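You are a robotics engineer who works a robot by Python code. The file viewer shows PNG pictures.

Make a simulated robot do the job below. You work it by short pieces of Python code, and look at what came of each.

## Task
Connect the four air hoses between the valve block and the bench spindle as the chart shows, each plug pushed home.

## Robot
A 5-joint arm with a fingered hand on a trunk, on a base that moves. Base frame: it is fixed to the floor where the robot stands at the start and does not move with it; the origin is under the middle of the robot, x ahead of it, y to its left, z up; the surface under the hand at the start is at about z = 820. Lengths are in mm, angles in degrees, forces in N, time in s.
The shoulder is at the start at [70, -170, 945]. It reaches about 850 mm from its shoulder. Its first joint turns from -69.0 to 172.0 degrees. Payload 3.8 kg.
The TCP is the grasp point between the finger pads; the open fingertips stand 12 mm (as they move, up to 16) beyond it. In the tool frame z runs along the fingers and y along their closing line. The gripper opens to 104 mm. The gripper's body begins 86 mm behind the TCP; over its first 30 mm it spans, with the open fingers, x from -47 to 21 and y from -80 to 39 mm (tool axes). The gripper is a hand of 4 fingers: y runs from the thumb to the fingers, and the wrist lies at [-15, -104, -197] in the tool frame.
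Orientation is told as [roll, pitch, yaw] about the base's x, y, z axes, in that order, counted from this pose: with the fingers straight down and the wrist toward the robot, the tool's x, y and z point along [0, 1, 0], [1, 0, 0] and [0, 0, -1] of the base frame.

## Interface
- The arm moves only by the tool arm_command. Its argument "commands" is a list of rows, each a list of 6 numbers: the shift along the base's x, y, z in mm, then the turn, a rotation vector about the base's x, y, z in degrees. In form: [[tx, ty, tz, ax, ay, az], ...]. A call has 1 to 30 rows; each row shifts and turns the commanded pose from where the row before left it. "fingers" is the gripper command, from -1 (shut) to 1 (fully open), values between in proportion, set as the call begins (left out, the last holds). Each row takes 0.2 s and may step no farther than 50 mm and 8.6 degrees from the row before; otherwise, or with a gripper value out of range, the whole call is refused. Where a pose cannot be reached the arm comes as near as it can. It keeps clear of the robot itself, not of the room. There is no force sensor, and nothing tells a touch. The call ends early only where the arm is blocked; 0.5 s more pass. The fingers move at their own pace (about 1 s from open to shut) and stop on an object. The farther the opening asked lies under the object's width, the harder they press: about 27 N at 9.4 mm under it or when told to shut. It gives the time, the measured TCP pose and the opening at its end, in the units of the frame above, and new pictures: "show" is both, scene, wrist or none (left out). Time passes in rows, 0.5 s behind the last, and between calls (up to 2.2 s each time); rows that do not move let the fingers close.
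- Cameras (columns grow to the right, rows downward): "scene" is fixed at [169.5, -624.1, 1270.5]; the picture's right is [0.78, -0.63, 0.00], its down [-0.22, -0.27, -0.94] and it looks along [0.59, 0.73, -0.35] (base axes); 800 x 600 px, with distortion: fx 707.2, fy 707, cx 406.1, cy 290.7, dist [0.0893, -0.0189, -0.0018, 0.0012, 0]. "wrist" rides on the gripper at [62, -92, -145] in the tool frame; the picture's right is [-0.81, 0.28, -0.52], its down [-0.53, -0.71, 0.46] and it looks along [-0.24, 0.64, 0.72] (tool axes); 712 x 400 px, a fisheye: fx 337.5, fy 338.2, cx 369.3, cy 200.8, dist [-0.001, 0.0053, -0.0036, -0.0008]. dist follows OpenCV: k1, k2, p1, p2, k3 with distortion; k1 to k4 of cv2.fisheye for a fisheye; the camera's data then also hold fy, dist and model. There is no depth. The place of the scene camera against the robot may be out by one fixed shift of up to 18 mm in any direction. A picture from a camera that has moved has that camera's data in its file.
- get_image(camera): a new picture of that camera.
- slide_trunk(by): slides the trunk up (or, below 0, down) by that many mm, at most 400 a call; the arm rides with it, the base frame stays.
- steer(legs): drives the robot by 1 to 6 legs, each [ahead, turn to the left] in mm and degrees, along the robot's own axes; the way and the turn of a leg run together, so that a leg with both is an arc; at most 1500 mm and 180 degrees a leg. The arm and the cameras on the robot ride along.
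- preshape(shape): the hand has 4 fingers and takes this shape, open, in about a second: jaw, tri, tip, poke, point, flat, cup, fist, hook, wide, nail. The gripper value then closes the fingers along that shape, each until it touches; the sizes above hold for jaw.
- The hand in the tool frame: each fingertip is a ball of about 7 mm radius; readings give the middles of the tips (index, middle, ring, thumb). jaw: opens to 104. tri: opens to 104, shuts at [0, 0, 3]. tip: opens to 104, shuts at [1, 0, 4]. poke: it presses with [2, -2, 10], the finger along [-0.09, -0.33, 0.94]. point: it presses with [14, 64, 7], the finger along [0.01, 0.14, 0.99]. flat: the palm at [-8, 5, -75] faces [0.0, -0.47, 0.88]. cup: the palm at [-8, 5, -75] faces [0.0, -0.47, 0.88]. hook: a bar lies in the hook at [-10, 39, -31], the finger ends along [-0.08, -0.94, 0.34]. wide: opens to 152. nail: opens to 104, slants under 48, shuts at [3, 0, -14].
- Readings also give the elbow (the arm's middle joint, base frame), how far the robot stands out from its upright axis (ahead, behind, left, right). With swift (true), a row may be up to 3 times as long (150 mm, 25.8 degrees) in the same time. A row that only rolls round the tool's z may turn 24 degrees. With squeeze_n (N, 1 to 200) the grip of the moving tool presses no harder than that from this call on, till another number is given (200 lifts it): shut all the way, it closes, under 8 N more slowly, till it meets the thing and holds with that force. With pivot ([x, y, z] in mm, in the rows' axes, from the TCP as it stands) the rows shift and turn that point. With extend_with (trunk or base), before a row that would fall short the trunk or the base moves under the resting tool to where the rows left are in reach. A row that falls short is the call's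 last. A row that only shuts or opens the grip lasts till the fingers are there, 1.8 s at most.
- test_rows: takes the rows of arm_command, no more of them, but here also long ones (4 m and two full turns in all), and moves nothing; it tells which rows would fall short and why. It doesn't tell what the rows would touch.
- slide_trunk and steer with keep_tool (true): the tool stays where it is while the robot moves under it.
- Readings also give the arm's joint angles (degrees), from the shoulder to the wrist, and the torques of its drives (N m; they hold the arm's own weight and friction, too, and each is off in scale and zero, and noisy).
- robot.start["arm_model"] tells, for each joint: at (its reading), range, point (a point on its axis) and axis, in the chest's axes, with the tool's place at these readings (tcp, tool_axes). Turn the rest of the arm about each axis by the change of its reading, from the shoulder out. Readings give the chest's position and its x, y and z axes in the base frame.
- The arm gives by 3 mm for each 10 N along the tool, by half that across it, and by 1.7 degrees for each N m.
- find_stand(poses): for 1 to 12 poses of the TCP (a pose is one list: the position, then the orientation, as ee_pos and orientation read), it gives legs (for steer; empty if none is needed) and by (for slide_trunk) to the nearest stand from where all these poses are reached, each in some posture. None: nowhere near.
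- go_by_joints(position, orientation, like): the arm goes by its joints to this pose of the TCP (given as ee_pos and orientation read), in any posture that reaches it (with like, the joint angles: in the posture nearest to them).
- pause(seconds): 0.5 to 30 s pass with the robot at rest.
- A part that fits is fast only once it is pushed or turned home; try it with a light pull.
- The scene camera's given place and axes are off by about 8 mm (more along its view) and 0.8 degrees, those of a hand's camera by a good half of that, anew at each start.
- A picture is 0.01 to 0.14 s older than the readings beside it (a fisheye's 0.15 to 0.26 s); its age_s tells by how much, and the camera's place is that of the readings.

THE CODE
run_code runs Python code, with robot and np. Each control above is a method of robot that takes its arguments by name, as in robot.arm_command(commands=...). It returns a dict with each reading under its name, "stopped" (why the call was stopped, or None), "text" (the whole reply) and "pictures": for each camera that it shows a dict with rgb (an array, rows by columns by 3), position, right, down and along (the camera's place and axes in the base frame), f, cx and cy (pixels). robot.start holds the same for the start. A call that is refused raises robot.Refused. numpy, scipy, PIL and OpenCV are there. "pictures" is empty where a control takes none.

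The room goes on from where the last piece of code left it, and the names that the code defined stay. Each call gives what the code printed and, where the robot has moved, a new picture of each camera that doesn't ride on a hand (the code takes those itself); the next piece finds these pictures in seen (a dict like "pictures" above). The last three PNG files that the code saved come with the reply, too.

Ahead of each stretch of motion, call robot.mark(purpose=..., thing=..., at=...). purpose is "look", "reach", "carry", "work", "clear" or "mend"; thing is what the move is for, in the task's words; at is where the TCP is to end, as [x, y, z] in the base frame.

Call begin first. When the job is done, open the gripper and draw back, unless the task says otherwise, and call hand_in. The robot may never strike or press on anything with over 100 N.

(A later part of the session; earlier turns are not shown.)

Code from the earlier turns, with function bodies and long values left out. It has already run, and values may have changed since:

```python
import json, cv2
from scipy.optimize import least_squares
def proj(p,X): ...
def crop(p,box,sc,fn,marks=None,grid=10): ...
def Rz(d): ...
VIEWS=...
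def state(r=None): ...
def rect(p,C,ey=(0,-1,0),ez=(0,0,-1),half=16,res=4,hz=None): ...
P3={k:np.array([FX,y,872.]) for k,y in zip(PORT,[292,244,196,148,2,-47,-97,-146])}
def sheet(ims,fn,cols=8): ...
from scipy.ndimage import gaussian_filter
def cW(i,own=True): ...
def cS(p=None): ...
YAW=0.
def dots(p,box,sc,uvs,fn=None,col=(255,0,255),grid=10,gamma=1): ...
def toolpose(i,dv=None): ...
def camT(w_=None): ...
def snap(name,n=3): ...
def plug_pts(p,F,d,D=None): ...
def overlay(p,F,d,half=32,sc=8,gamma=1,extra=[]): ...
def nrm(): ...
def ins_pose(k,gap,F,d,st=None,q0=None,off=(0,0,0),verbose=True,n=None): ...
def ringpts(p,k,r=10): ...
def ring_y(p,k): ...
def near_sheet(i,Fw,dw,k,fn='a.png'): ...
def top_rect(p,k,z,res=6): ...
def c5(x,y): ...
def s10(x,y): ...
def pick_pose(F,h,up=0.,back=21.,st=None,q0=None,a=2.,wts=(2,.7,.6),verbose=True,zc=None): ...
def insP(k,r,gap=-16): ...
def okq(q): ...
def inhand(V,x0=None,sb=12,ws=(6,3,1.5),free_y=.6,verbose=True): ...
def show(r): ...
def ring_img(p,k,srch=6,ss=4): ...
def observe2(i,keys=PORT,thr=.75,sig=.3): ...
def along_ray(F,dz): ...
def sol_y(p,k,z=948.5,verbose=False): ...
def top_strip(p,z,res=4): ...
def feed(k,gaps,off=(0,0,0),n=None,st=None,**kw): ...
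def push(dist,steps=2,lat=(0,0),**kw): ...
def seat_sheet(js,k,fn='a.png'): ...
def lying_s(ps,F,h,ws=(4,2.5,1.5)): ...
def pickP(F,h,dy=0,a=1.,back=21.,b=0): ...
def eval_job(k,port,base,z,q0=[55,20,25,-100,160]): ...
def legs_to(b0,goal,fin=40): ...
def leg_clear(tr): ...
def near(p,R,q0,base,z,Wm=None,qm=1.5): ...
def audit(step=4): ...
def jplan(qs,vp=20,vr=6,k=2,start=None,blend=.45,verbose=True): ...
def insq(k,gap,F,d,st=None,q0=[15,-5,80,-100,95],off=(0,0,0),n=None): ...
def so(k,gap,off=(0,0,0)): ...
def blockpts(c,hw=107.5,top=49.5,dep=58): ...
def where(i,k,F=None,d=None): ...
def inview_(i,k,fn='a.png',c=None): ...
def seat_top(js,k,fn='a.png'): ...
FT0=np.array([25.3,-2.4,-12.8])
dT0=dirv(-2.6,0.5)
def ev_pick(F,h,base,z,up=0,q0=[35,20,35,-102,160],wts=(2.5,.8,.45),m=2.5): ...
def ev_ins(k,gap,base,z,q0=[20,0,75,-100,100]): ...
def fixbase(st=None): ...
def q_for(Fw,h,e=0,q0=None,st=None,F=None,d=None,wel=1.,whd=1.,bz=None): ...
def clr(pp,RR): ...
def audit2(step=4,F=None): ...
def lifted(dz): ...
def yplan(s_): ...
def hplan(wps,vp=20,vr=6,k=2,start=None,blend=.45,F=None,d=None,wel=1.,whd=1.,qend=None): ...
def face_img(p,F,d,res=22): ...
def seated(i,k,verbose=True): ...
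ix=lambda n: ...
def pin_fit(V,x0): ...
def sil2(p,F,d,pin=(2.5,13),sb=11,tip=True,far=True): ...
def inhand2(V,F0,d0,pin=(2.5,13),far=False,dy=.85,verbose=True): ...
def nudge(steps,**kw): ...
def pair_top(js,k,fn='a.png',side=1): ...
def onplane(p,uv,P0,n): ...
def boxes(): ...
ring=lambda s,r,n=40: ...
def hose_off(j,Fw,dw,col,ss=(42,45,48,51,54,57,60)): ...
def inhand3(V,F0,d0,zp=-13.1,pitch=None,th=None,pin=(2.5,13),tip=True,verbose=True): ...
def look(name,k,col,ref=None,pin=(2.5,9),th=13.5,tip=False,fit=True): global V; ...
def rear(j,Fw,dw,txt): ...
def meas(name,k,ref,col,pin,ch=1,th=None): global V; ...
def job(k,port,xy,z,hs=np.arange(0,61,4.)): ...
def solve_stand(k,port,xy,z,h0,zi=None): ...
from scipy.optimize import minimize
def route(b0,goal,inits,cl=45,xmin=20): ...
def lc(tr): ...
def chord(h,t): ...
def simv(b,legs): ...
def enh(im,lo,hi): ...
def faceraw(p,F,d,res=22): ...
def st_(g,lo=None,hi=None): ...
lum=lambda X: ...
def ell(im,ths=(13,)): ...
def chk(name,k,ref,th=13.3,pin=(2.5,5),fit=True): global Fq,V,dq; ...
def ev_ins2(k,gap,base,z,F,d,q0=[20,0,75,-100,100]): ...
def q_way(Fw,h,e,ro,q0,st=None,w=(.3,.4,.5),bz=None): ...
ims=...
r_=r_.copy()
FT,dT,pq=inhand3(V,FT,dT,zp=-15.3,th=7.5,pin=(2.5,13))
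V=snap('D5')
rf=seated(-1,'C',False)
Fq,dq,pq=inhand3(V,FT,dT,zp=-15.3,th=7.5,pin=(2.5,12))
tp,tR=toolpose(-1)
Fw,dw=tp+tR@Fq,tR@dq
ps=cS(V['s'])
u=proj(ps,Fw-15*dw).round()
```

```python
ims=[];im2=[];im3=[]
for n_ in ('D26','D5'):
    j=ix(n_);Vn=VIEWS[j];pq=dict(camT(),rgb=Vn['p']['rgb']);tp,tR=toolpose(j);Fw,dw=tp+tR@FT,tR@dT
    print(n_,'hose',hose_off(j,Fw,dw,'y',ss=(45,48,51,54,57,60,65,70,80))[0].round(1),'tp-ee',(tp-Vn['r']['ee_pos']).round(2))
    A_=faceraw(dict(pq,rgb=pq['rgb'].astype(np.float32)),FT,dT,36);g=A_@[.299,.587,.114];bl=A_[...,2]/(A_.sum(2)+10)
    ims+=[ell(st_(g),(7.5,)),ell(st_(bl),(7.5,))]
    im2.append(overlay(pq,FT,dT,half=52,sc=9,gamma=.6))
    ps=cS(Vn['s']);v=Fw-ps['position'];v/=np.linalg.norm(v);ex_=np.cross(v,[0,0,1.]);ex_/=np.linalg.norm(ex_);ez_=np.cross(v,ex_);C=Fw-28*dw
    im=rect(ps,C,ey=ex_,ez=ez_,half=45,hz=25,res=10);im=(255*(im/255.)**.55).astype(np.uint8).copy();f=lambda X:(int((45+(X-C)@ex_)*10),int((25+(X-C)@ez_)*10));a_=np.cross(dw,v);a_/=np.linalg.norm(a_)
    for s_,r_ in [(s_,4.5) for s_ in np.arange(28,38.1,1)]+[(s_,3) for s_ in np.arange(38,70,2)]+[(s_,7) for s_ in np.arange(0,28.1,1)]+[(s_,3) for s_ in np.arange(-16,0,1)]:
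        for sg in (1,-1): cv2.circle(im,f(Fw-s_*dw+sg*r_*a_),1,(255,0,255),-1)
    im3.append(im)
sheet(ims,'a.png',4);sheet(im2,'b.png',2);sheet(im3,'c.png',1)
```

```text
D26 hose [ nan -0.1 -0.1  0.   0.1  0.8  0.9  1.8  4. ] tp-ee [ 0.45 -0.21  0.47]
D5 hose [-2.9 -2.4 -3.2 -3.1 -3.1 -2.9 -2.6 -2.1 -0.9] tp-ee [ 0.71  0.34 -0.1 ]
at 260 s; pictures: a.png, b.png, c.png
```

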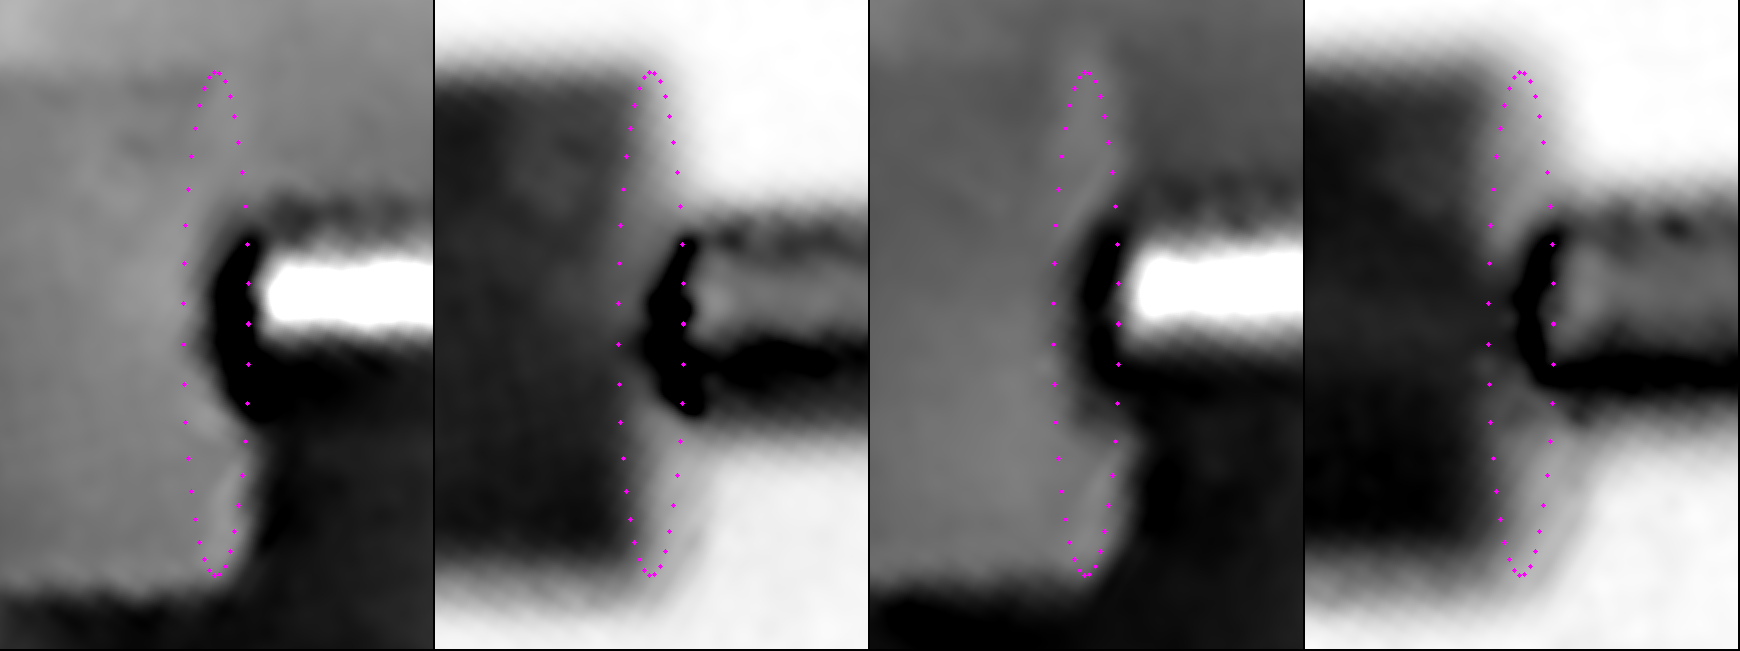

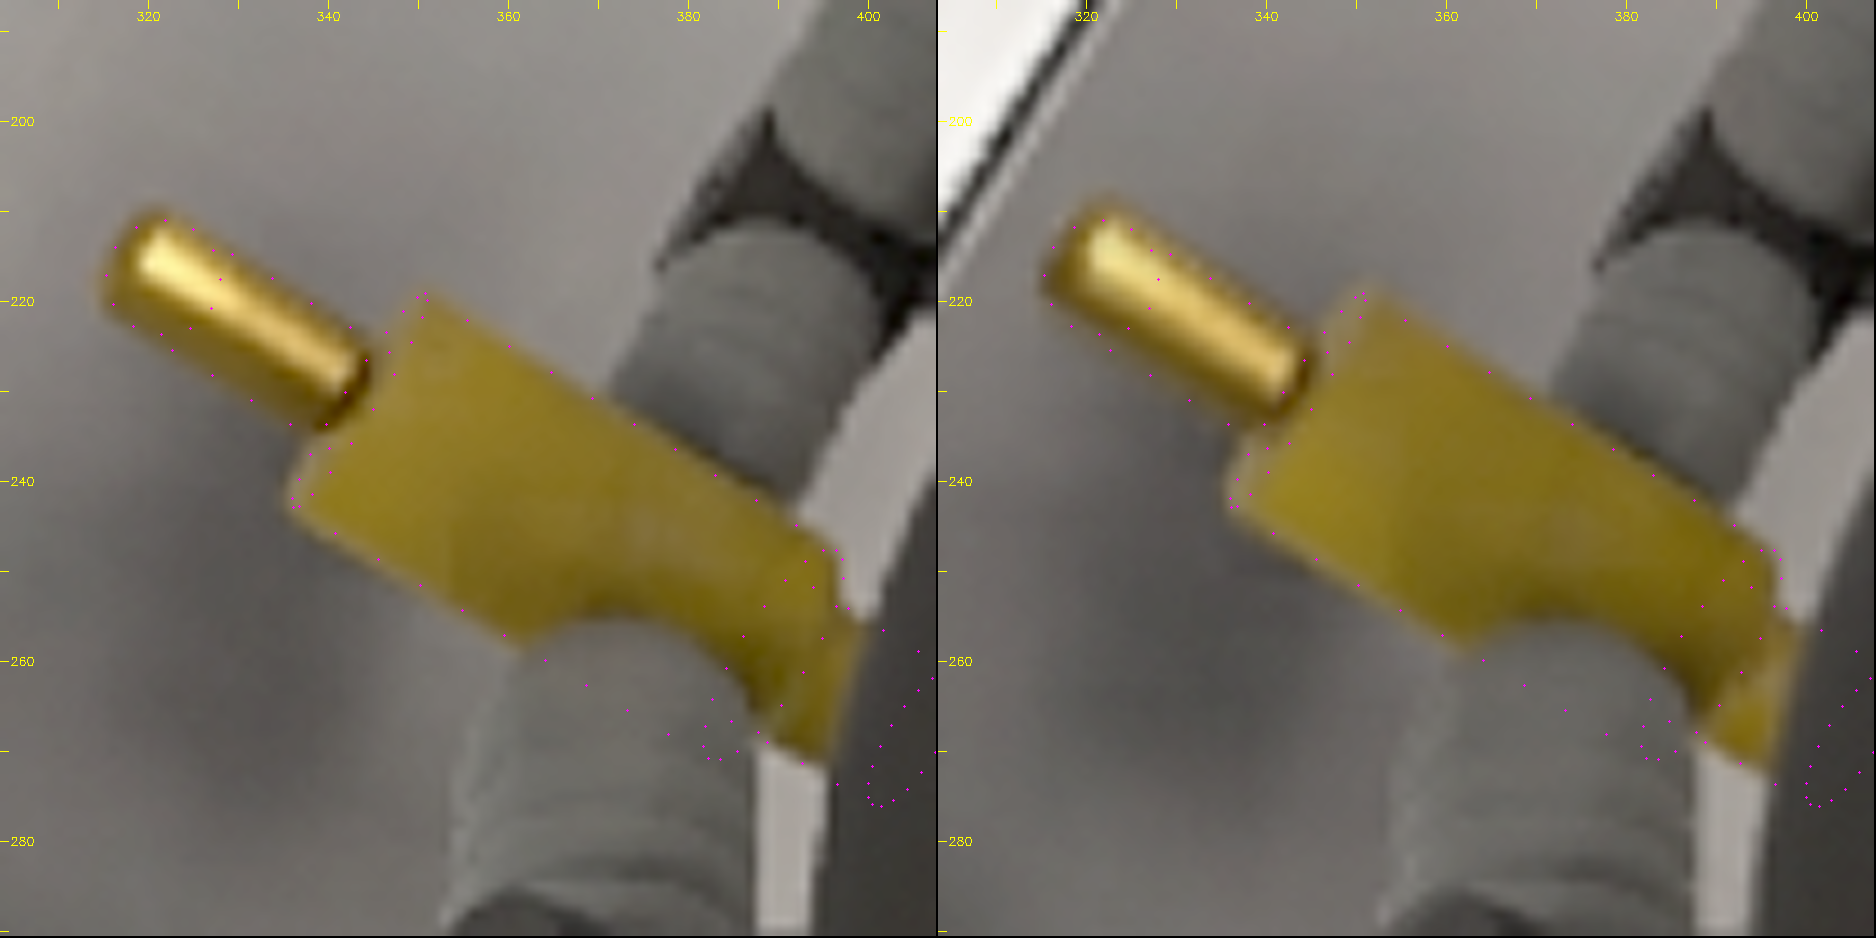

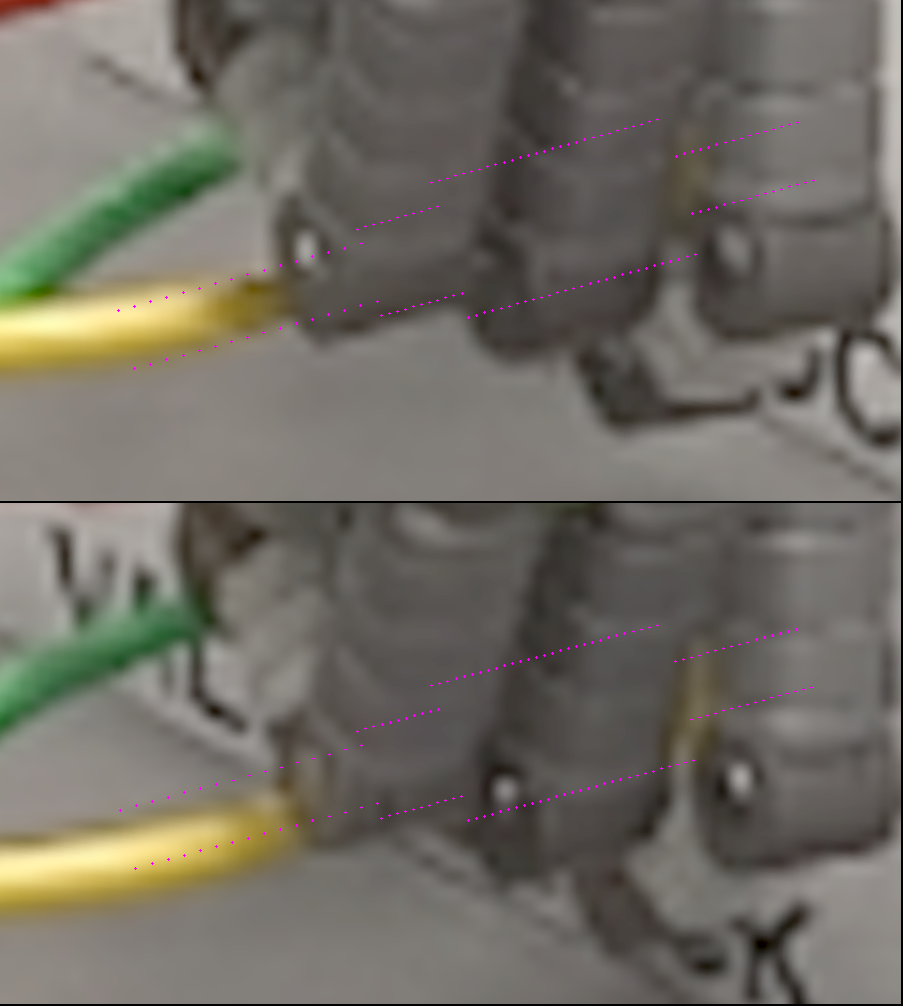

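```python
nm=['C26','C5','Cin1','Cin3','D26','D5','mid_yL','home2_COOL','home2_FREE','home2_B']
ims=[]
for n_ in nm:
    j=ix(n_);tp,tR=toolpose(j);ps=cS(VIEWS[j]['s']);u=proj(ps,tp+tR@np.array([-12,5,-112.])).round();print(n_,u)
    c=crop(ps['rgb'],(u[0]-24,u[1]-26,u[0]+24,u[1]+26),8,None,None,10);cv2.putText(c,n_,(150,400),0,.6,(255,255,0));ims.append(c)
sheet(ims,'a.png',5)
```

```text
C26 [357. 250.]
C5 [370. 249.]
Cin1 [377. 249.]
Cin3 [386. 248.]
D26 [370. 256.]
D5 [385. 256.]
mid_yL [272. 208.]
home2_COOL [592. 330.]
home2_FREE [523. 313.]
home2_B [361. 233.]
at 260 s; pictures: a.png
```

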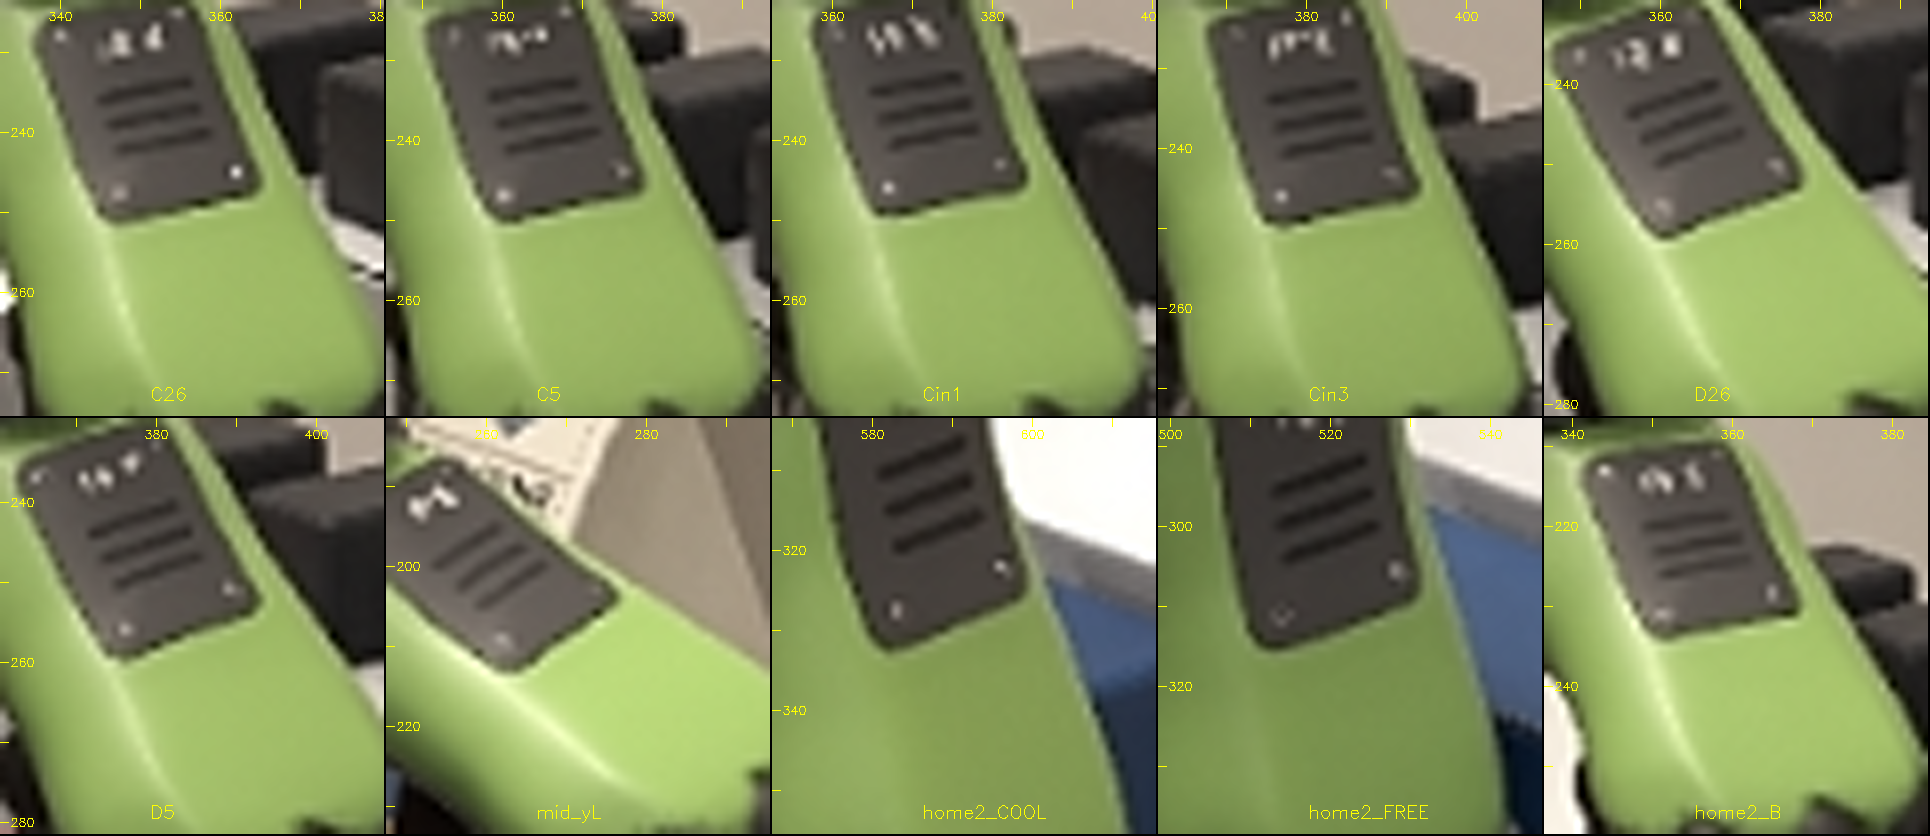

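```python
sc_={'C26':[(119,193),(237,172),(61,36)],'C5':[(118,195),(237,171),(69,35)],'Cin1':[(116,188),(229,165),(64,35)],'Cin3':[(123,196),(233,173),(78,35)],'D26':[(118,207),(232,166),(35,55)],'D5':[(125,211),(229,170),(38,58)],'mid_yL':[(117,223),(199,176)],'home2_COOL':[(125,192),(229,149)],'home2_FREE':[(124,199),(238,152)],'home2_B':[(118,197),(228,175),(60,53)]}
obs=[]
for n_,L in sc_.items():
    j=ix(n_);tp,tR=toolpose(j);ps=cS(VIEWS[j]['s']);u=proj(ps,tp+tR@np.array([-12,5,-112.])).round()
    for m_,(X,Y) in enumerate(L): obs.append((n_,m_,ps,tp,tR,np.array([u[0]-24+X/8-.5,u[1]-26+Y/8-.5])))
o=least_squares(lambda y:np.concatenate([proj(ps,tp+tR@y.reshape(3,3)[m_])-uv for n_,m_,ps,tp,tR,uv in obs]),np.tile([-12,5,-112.],3),loss='soft_l1',f_scale=.4);SCR=o.x.reshape(3,3);print(SCR.round(1))
e1=SCR[1]-SCR[0];e1/=np.linalg.norm(e1);e2=SCR[0]-SCR[2];e2-=e1*(e1@e2);e2/=np.linalg.norm(e2);PC=(SCR[1]+SCR[2])/2
def plate(j,dp=np.zeros(3)):
    tp,tR=toolpose(j);im=rect(cS(VIEWS[j]['s']),tp+dp+tR@PC,ey=tR@e1,ez=tR@e2,half=20,hz=30,res=3).astype(np.float32);return gaussian_filter(im[...,1]-.5*im[...,2],1.5)
TPL=np.mean([plate(ix(n_)) for n_ in ('Cin1','Cin3','C5')],0)
def hand_err(j):
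    "shift of the hand (sideways in the scene picture, up) that makes its plate match"
    tp,tR=toolpose(j);v=tp-cS()['position'];ex_=np.cross(v,[0,0,1.]);ex_/=np.linalg.norm(ex_);nz=lambda a:(a-a.mean())/a.std()
    M=np.zeros_like(TPL,bool);M[14:-10,8:-8]=True
    o=minimize(lambda y:((nz(plate(j,ex_*y[0]+[0,0,y[1]])[M])-nz(TPL[M]))**2).mean(),[0,0],method='Nelder-Mead',options=dict(xatol=.02,fatol=1e-5,initial_simplex=[[0,0],[1,0],[0,1]]));return o.x.round(2),round(float(o.fun),3)
for n_ in ('C26','C26b','C5','Cin1','Cin2','Cin3','Cin4','Cpull','D26','D5','near_B2','in_B2','home_B','home2_B'):
    print(n_,hand_err(ix(n_)))
sheet([st_(TPL),st_(plate(ix('D26'))),st_(plate(ix('D5')))],'a.png',3)
```

```text
[[ -26.4    0.4 -115.8]
 [  -1.4   -0.6 -114.9]
 [ -27.4  -22.2 -135.3]]
C26 (array([ 0.2 , -0.44]), 0.02)
C26b (array([ 0.19, -0.44]), 0.02)
C5 (array([ 0.39, -0.2 ]), 0.011)
Cin1 (array([-0.56,  0.71]), 0.01)
Cin2 (array([-0.37, -0.6 ]), 0.015)
Cin3 (array([ 0.14, -0.48]), 0.009)
Cin4 (array([0.2, 0.2]), 0.019)
Cpull (array([-0.16, -0.72]), 0.009)
D26 (array([ 0.9 , -0.11]), 0.032)
D5 (array([ 0.61, -0.91]), 0.03)
near_B2 (array([ 1.4 , -1.28]), 0.061)
in_B2 (array([ 0.96, -0.54]), 0.048)
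home_B (array([ 0.23, -0.39]), 0.029)
home2_B (array([ 0.33, -0.92]), 0.027)
at 260 s; pictures: a.png
```

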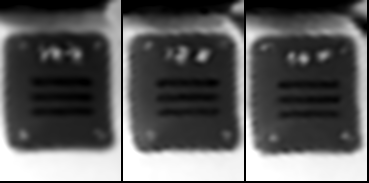

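```python
FT,dT,pq=inhand3(V,FT,dT,zp=-15.3,th=8.8,pin=(2.5,12));where(-1,'D')
robot.mark(purpose='work',thing='yellow hose plug into valve port D',at=ins_pose('D',-16,FT,dT,q0=state()[2])[0].round().tolist())
nudge([(3,.8,-.8),(3,0,0),(3.5,0,0)])
def chk(name,k,ref,th=13.3,pin=(2.5,5),fit=True,zp=-13.1):
    global V,Fq,dq
    V=snap(name);print('as held',end=' ');where(-1,k);rf=seated(-1,ref,False);print('ref',rf.round(2),'hand err',hand_err(len(VIEWS)-1));pq=dict(camT(),rgb=V['p']['rgb']);Fq,dq=FT,dT
    if fit:
        try: Fq,dq,pq=inhand3(V,FT,dT,th=th,pin=pin,tip=False,zp=zp);where(-1,k,Fq,dq)
        except Exception as e: print('fit failed',e)
    tp,tR=toolpose(-1);Fw,dw=tp+tR@FT,tR@dT;ps=cS(V['s']);u=proj(ps,Fw-15*dw).round()
    sheet([dots(cW(-1),(250,180,430,340),5,[plug_pts(pq,FT,dT),plug_pts(cW(-1),P3[ref],nrm())],gamma=.6,grid=50),dots(ps,(u[0]-32,u[1]-25,u[0]+28,u[1]+25),16,[plug_pts(ps,Fw,dw),proj(ps,[Fw-s_*dw for s_ in range(38,90,3)]),ringpts(ps,k)],gamma=.7)],'a.png',2)
chk('Din1','D','C',th=8.8,zp=-15.3,pin=(2.5,8))
```

```text
D5 [ 24.23   0.17 -14.56   4.68   2.03  -0.01   0.23] th 8.8 pinch [  3.5   -1.53 -15.3 ]
face rel. port [-20.87  -0.2    1.11] pin [-4.89 -0.8   1.64] head -2.1 el 1.9
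ins D -16 [779.07 153.99 854.1 ] err 0.0 q [ 47.34  27.91  39.22 -81.32  75.03] roll 17.0
t 261.5 stop None p [767.6, 154.9, 853.6] o [5.3, 14.8, -88.2] w 8.6 tips [[2.9, 10.9, -14.1], [1.9, -13.2, -16.1]] 
 q [ 41.2  28.2  49.8 -85.   79.7] tau [14.18  6.34  6.73  0.49 -0.11] chest [128.8, 561.7, 1281.5] base [127.9, 561.0, 7.3]
 NOTE ["joints allow a turn about the tool's z of: [0.0, 0.0]"]
as held face rel. port [-11.79   0.56   0.39] pin [ 4.19 -0.08  0.93] head -2.3 el 2.0
ref [-0.89  0.67 -0.04] hand err (array([ 0.81, -0.46]), 0.018)
Din1 [ 24.23   0.06 -14.61   4.85   1.91   0.01   0.53] th 8.8 pinch [  3.5  -1.7 -15.3]
face rel. port [-11.8    0.65   0.46] pin [ 4.18 -0.04  1.02] head -2.5 el 2.0
at 261 s; pictures: scene, a.png
```

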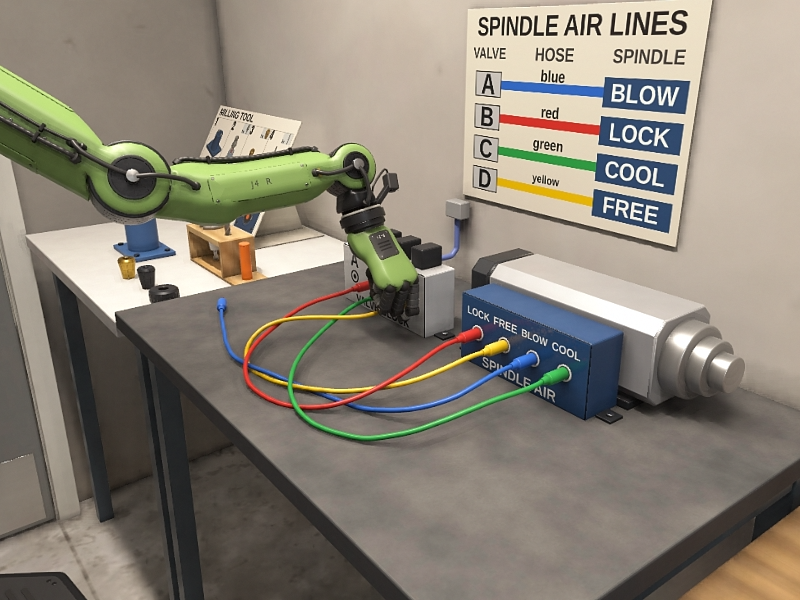

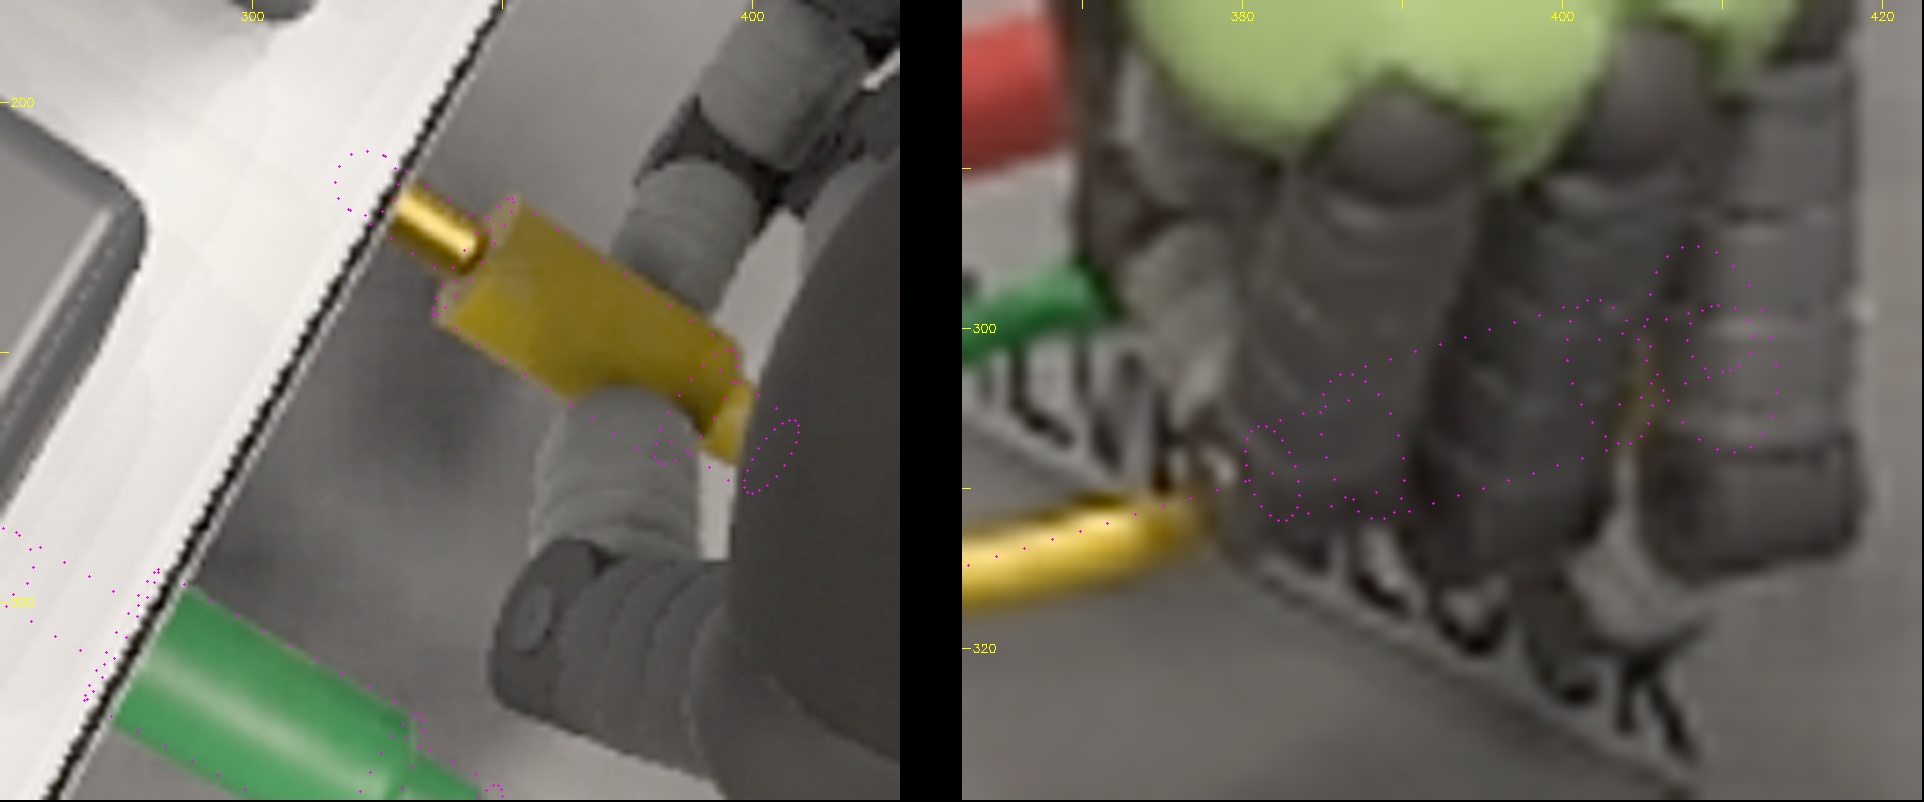

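```python
nudge([(4,0,.1),(4,0,.1),(4,.3,.1),(3.5,.3,0)],fingers=-1,squeeze_n=23)
chk('Din2','D','C',fit=False)
pair_top([len(VIEWS)-2,len(VIEWS)-1],'D','b.png',side=1)
```

```text
t 262.7 stop None p [777.5, 153.4, 854.3] o [5.1, 16.8, -88.4] w 8.6 tips [[2.9, 10.9, -14.1], [-0.1, -13.1, -15.3]] 
 q [ 46.4  27.7  40.2 -81.   78.3] tau [20.93  3.57 10.34  4.29  0.36] chest [123.7, 562.1, 1281.4] base [127.7, 561.0, 7.3]
 NOTE ["joints allow a turn about the tool's z of: [0.0, 0.0]"]
as held face rel. port [-2.55 -1.24  0.72] pin [13.43 -1.93  1.16] head -2.5 el 1.6
ref [ 1.33 -0.36  0.01] hand err (array([-0.08, -1.05]), 0.017)
at 263 s; pictures: scene, a.png, b.png
```

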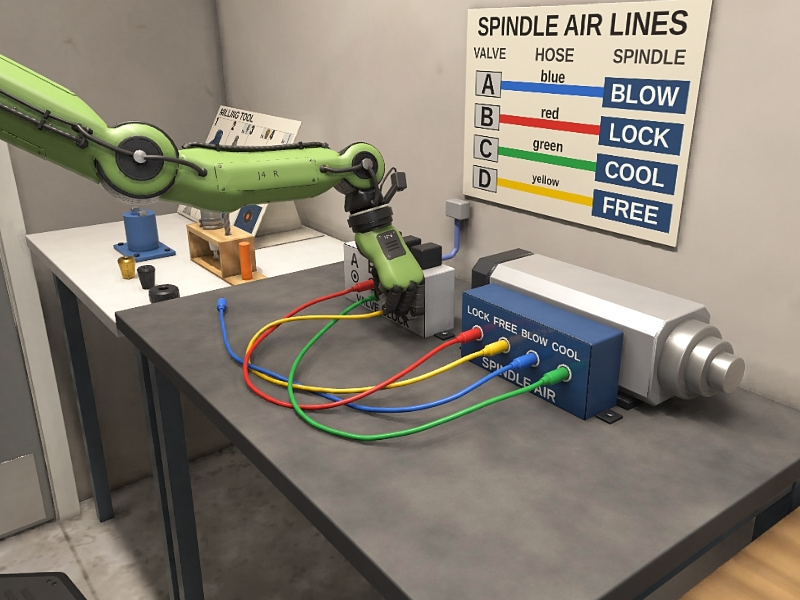

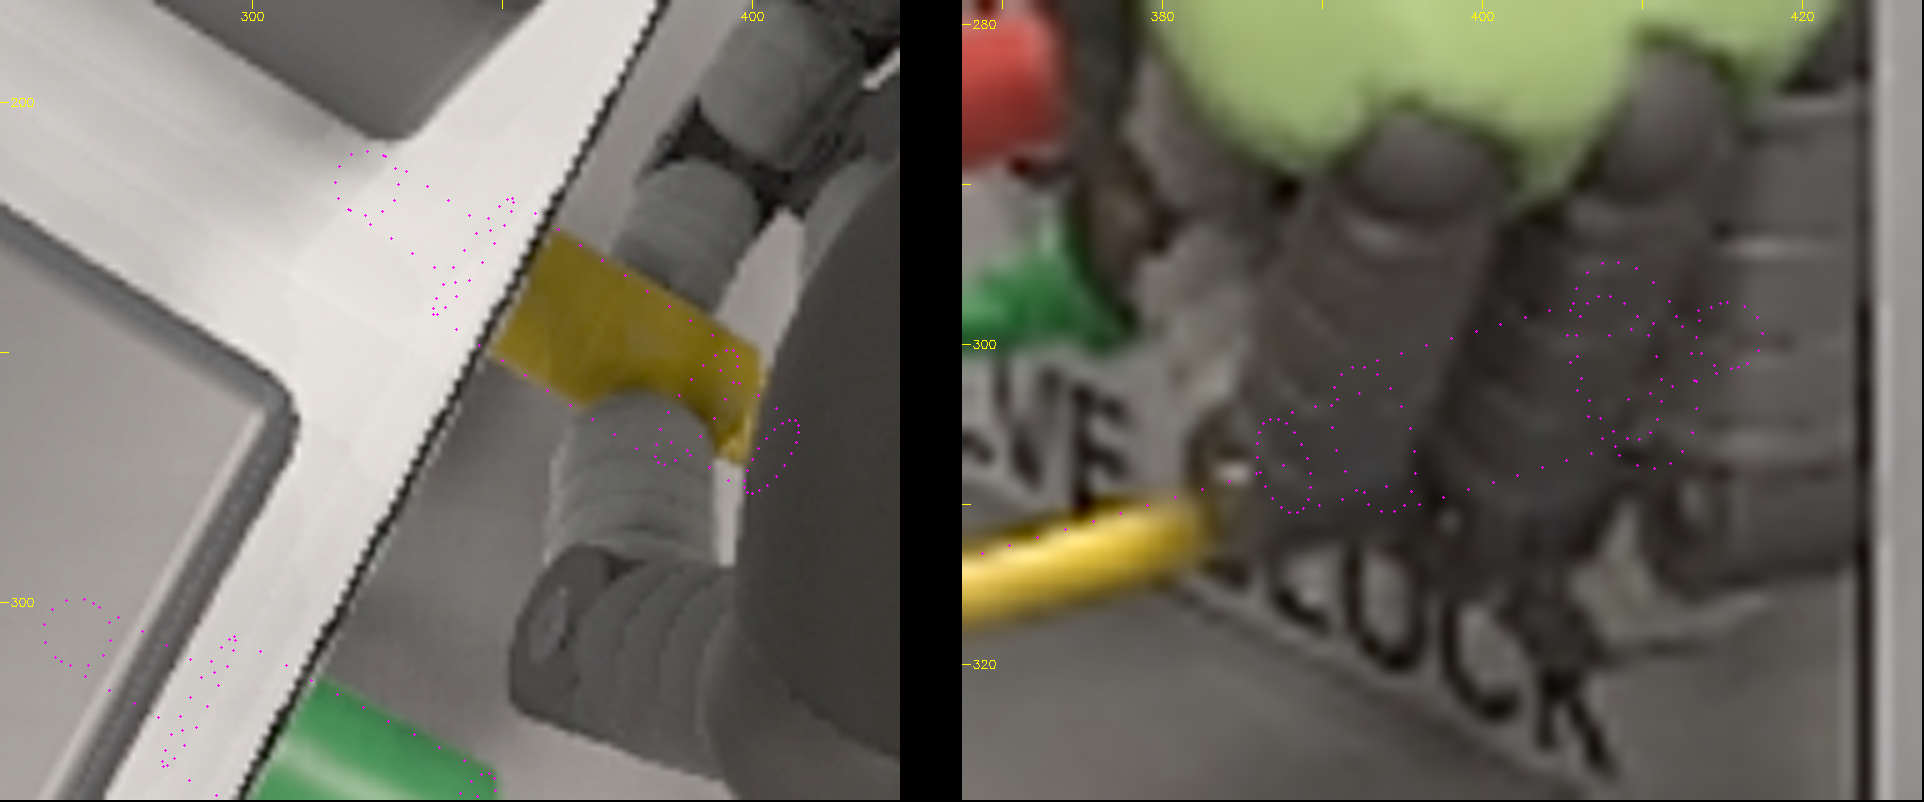

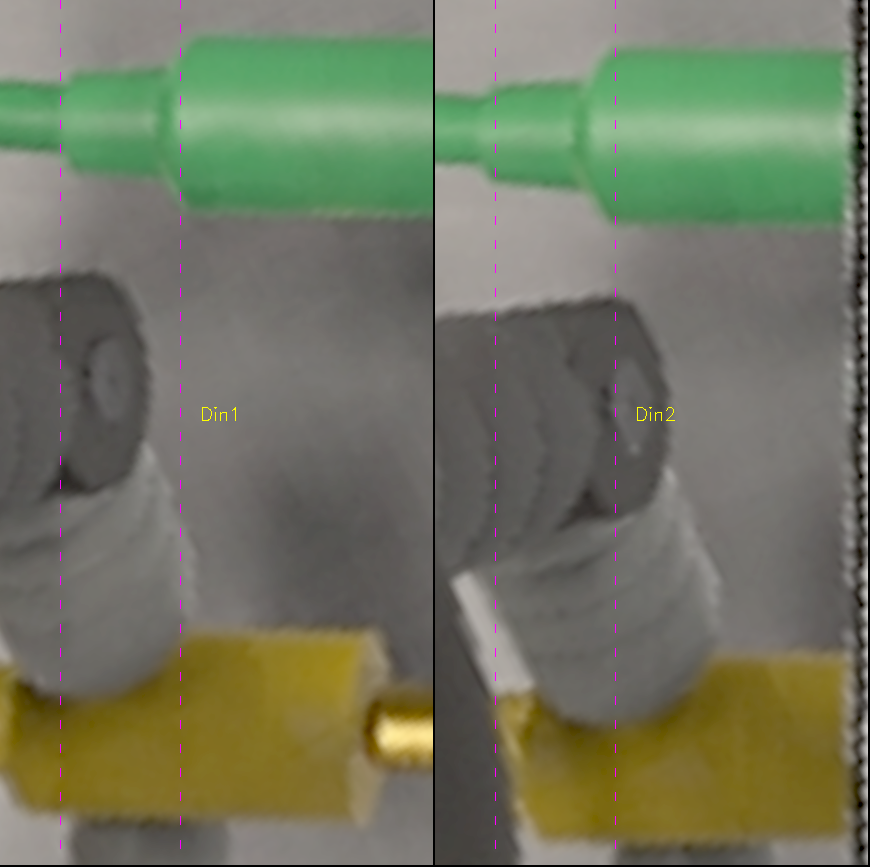

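```python
nudge([(0,.8,.7),(.3,.6,.7)])
chk('Din3','D','C',fit=False)
pair_top([len(VIEWS)-2,len(VIEWS)-1],'D','b.png',side=1)
```

```text
t 263.4 stop None p [778.6, 154.9, 854.0] o [5.1, 16.8, -88.4] w 8.7 tips [[2.9, 10.9, -14.1], [1.0, -11.8, -16.3]] 
 q [ 46.3  27.7  40.8 -81.4  78.4] tau [20.77  3.71  9.24  3.66  0.15] chest [125.4, 561.5, 1281.1] base [128.0, 561.0, 7.3]
 NOTE ["joints allow a turn about the tool's z of: [0.0, 0.0]"]
as held face rel. port [-1.08 -0.    0.35] pin [14.9  -0.71  0.79] head -2.5 el 1.6
ref [ 2.57  0.17 -0.16] hand err (array([ 0.63, -0.31]), 0.018)
at 263 s; pictures: scene, a.png, b.png
```

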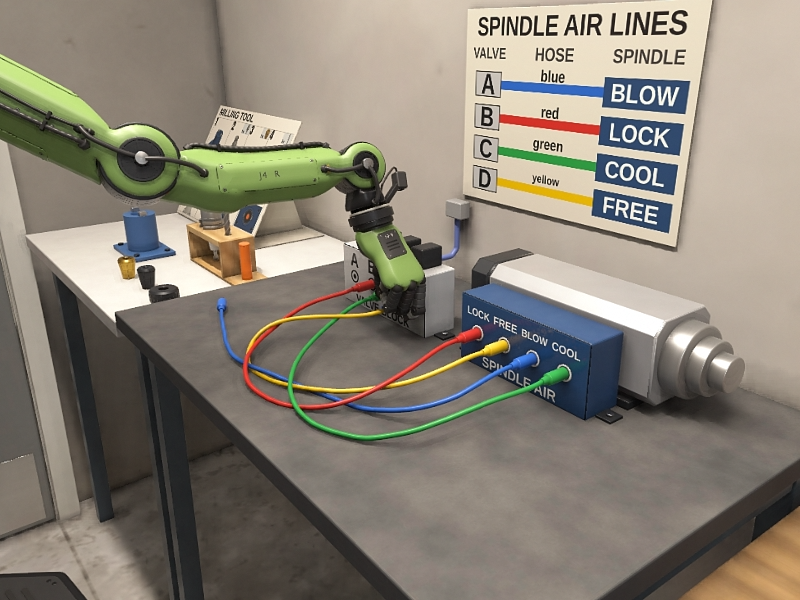

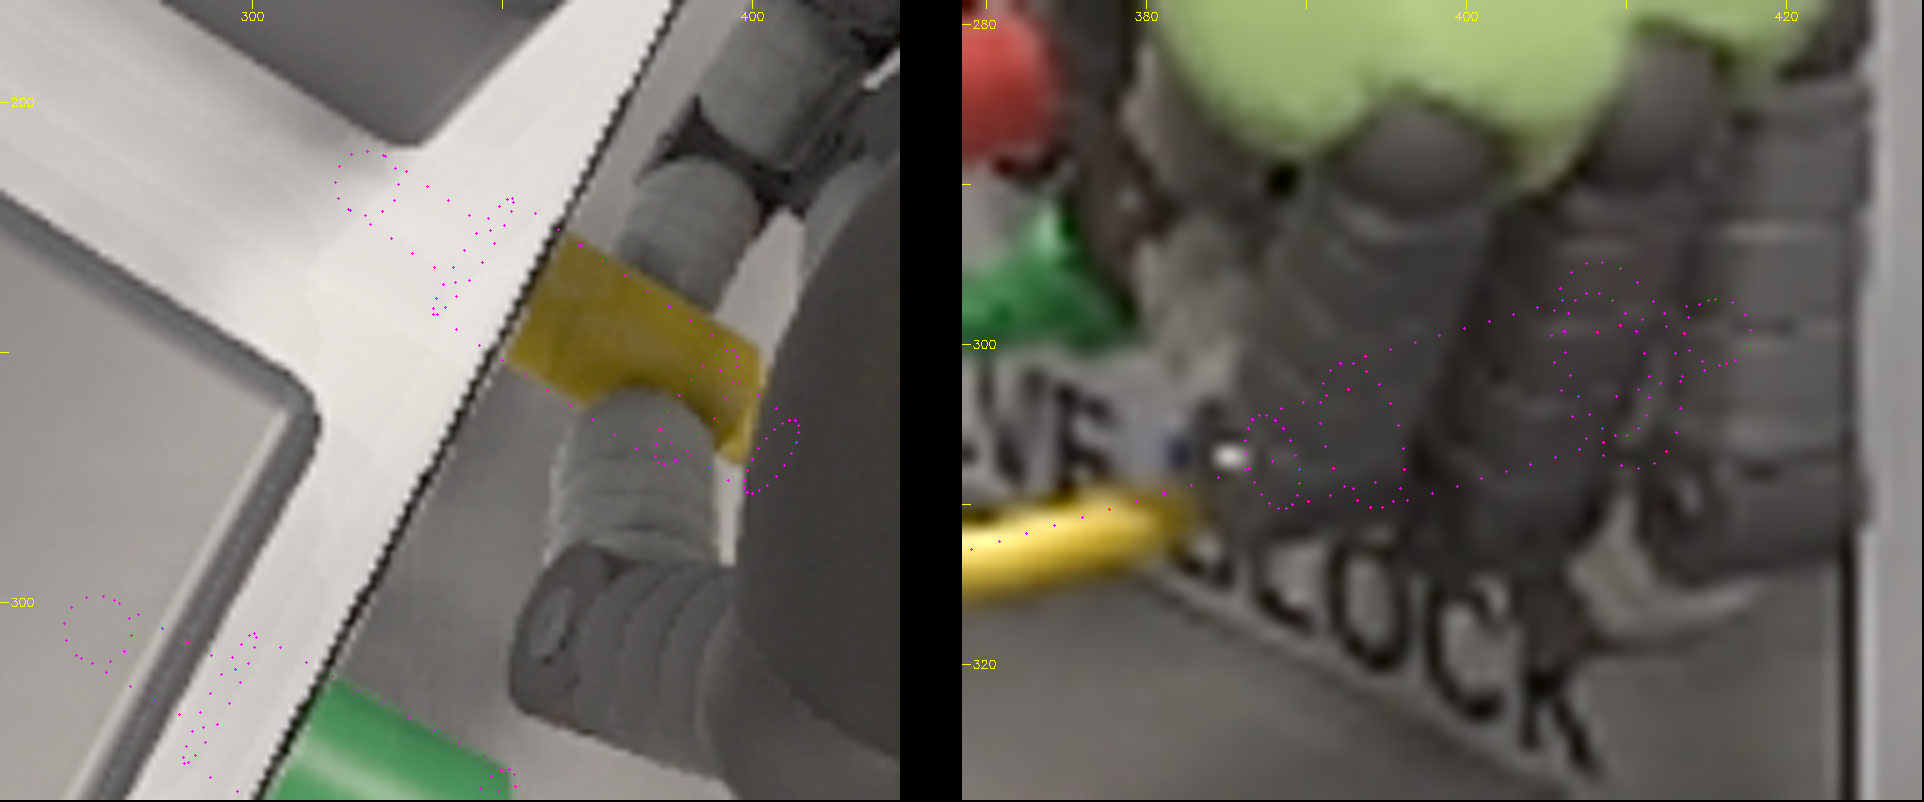

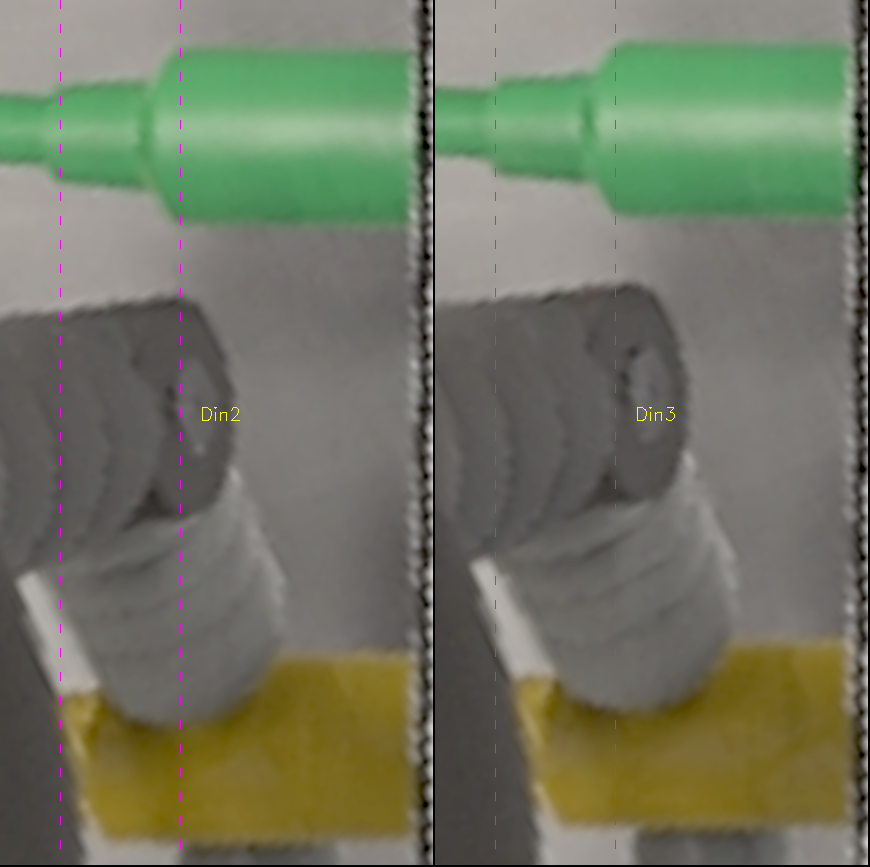

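```python
nudge([(0,.5,1.0),(.7,.4,.8),(1.3,.1,.2)],fingers=-1,squeeze_n=25)
chk('Din4','D','C',fit=False)
pair_top([len(VIEWS)-2,len(VIEWS)-1],'D','b.png',side=1)
```

```text
t 264.5 stop None p [782.8, 155.8, 856.3] o [5.3, 16.8, -88.1] w 8.6 tips [[2.9, 10.9, -14.1], [1.0, -11.8, -16.3]] 
 q [ 46.8  27.6  40.3 -81.   78.2] tau [19.5   3.63  9.47  2.43  0.07] chest [127.2, 560.1, 1280.3] base [127.9, 561.0, 7.3]
 NOTE ["joints allow a turn about the tool's z of: [0.0, 0.0]"]
as held face rel. port [3.13 0.82 1.92] pin [19.11  0.17  2.41] head -2.4 el 1.8
ref [-1.45  0.31  0.08] hand err (array([ 0.18, -0.89]), 0.02)
at 265 s; pictures: scene, a.png, b.png
```

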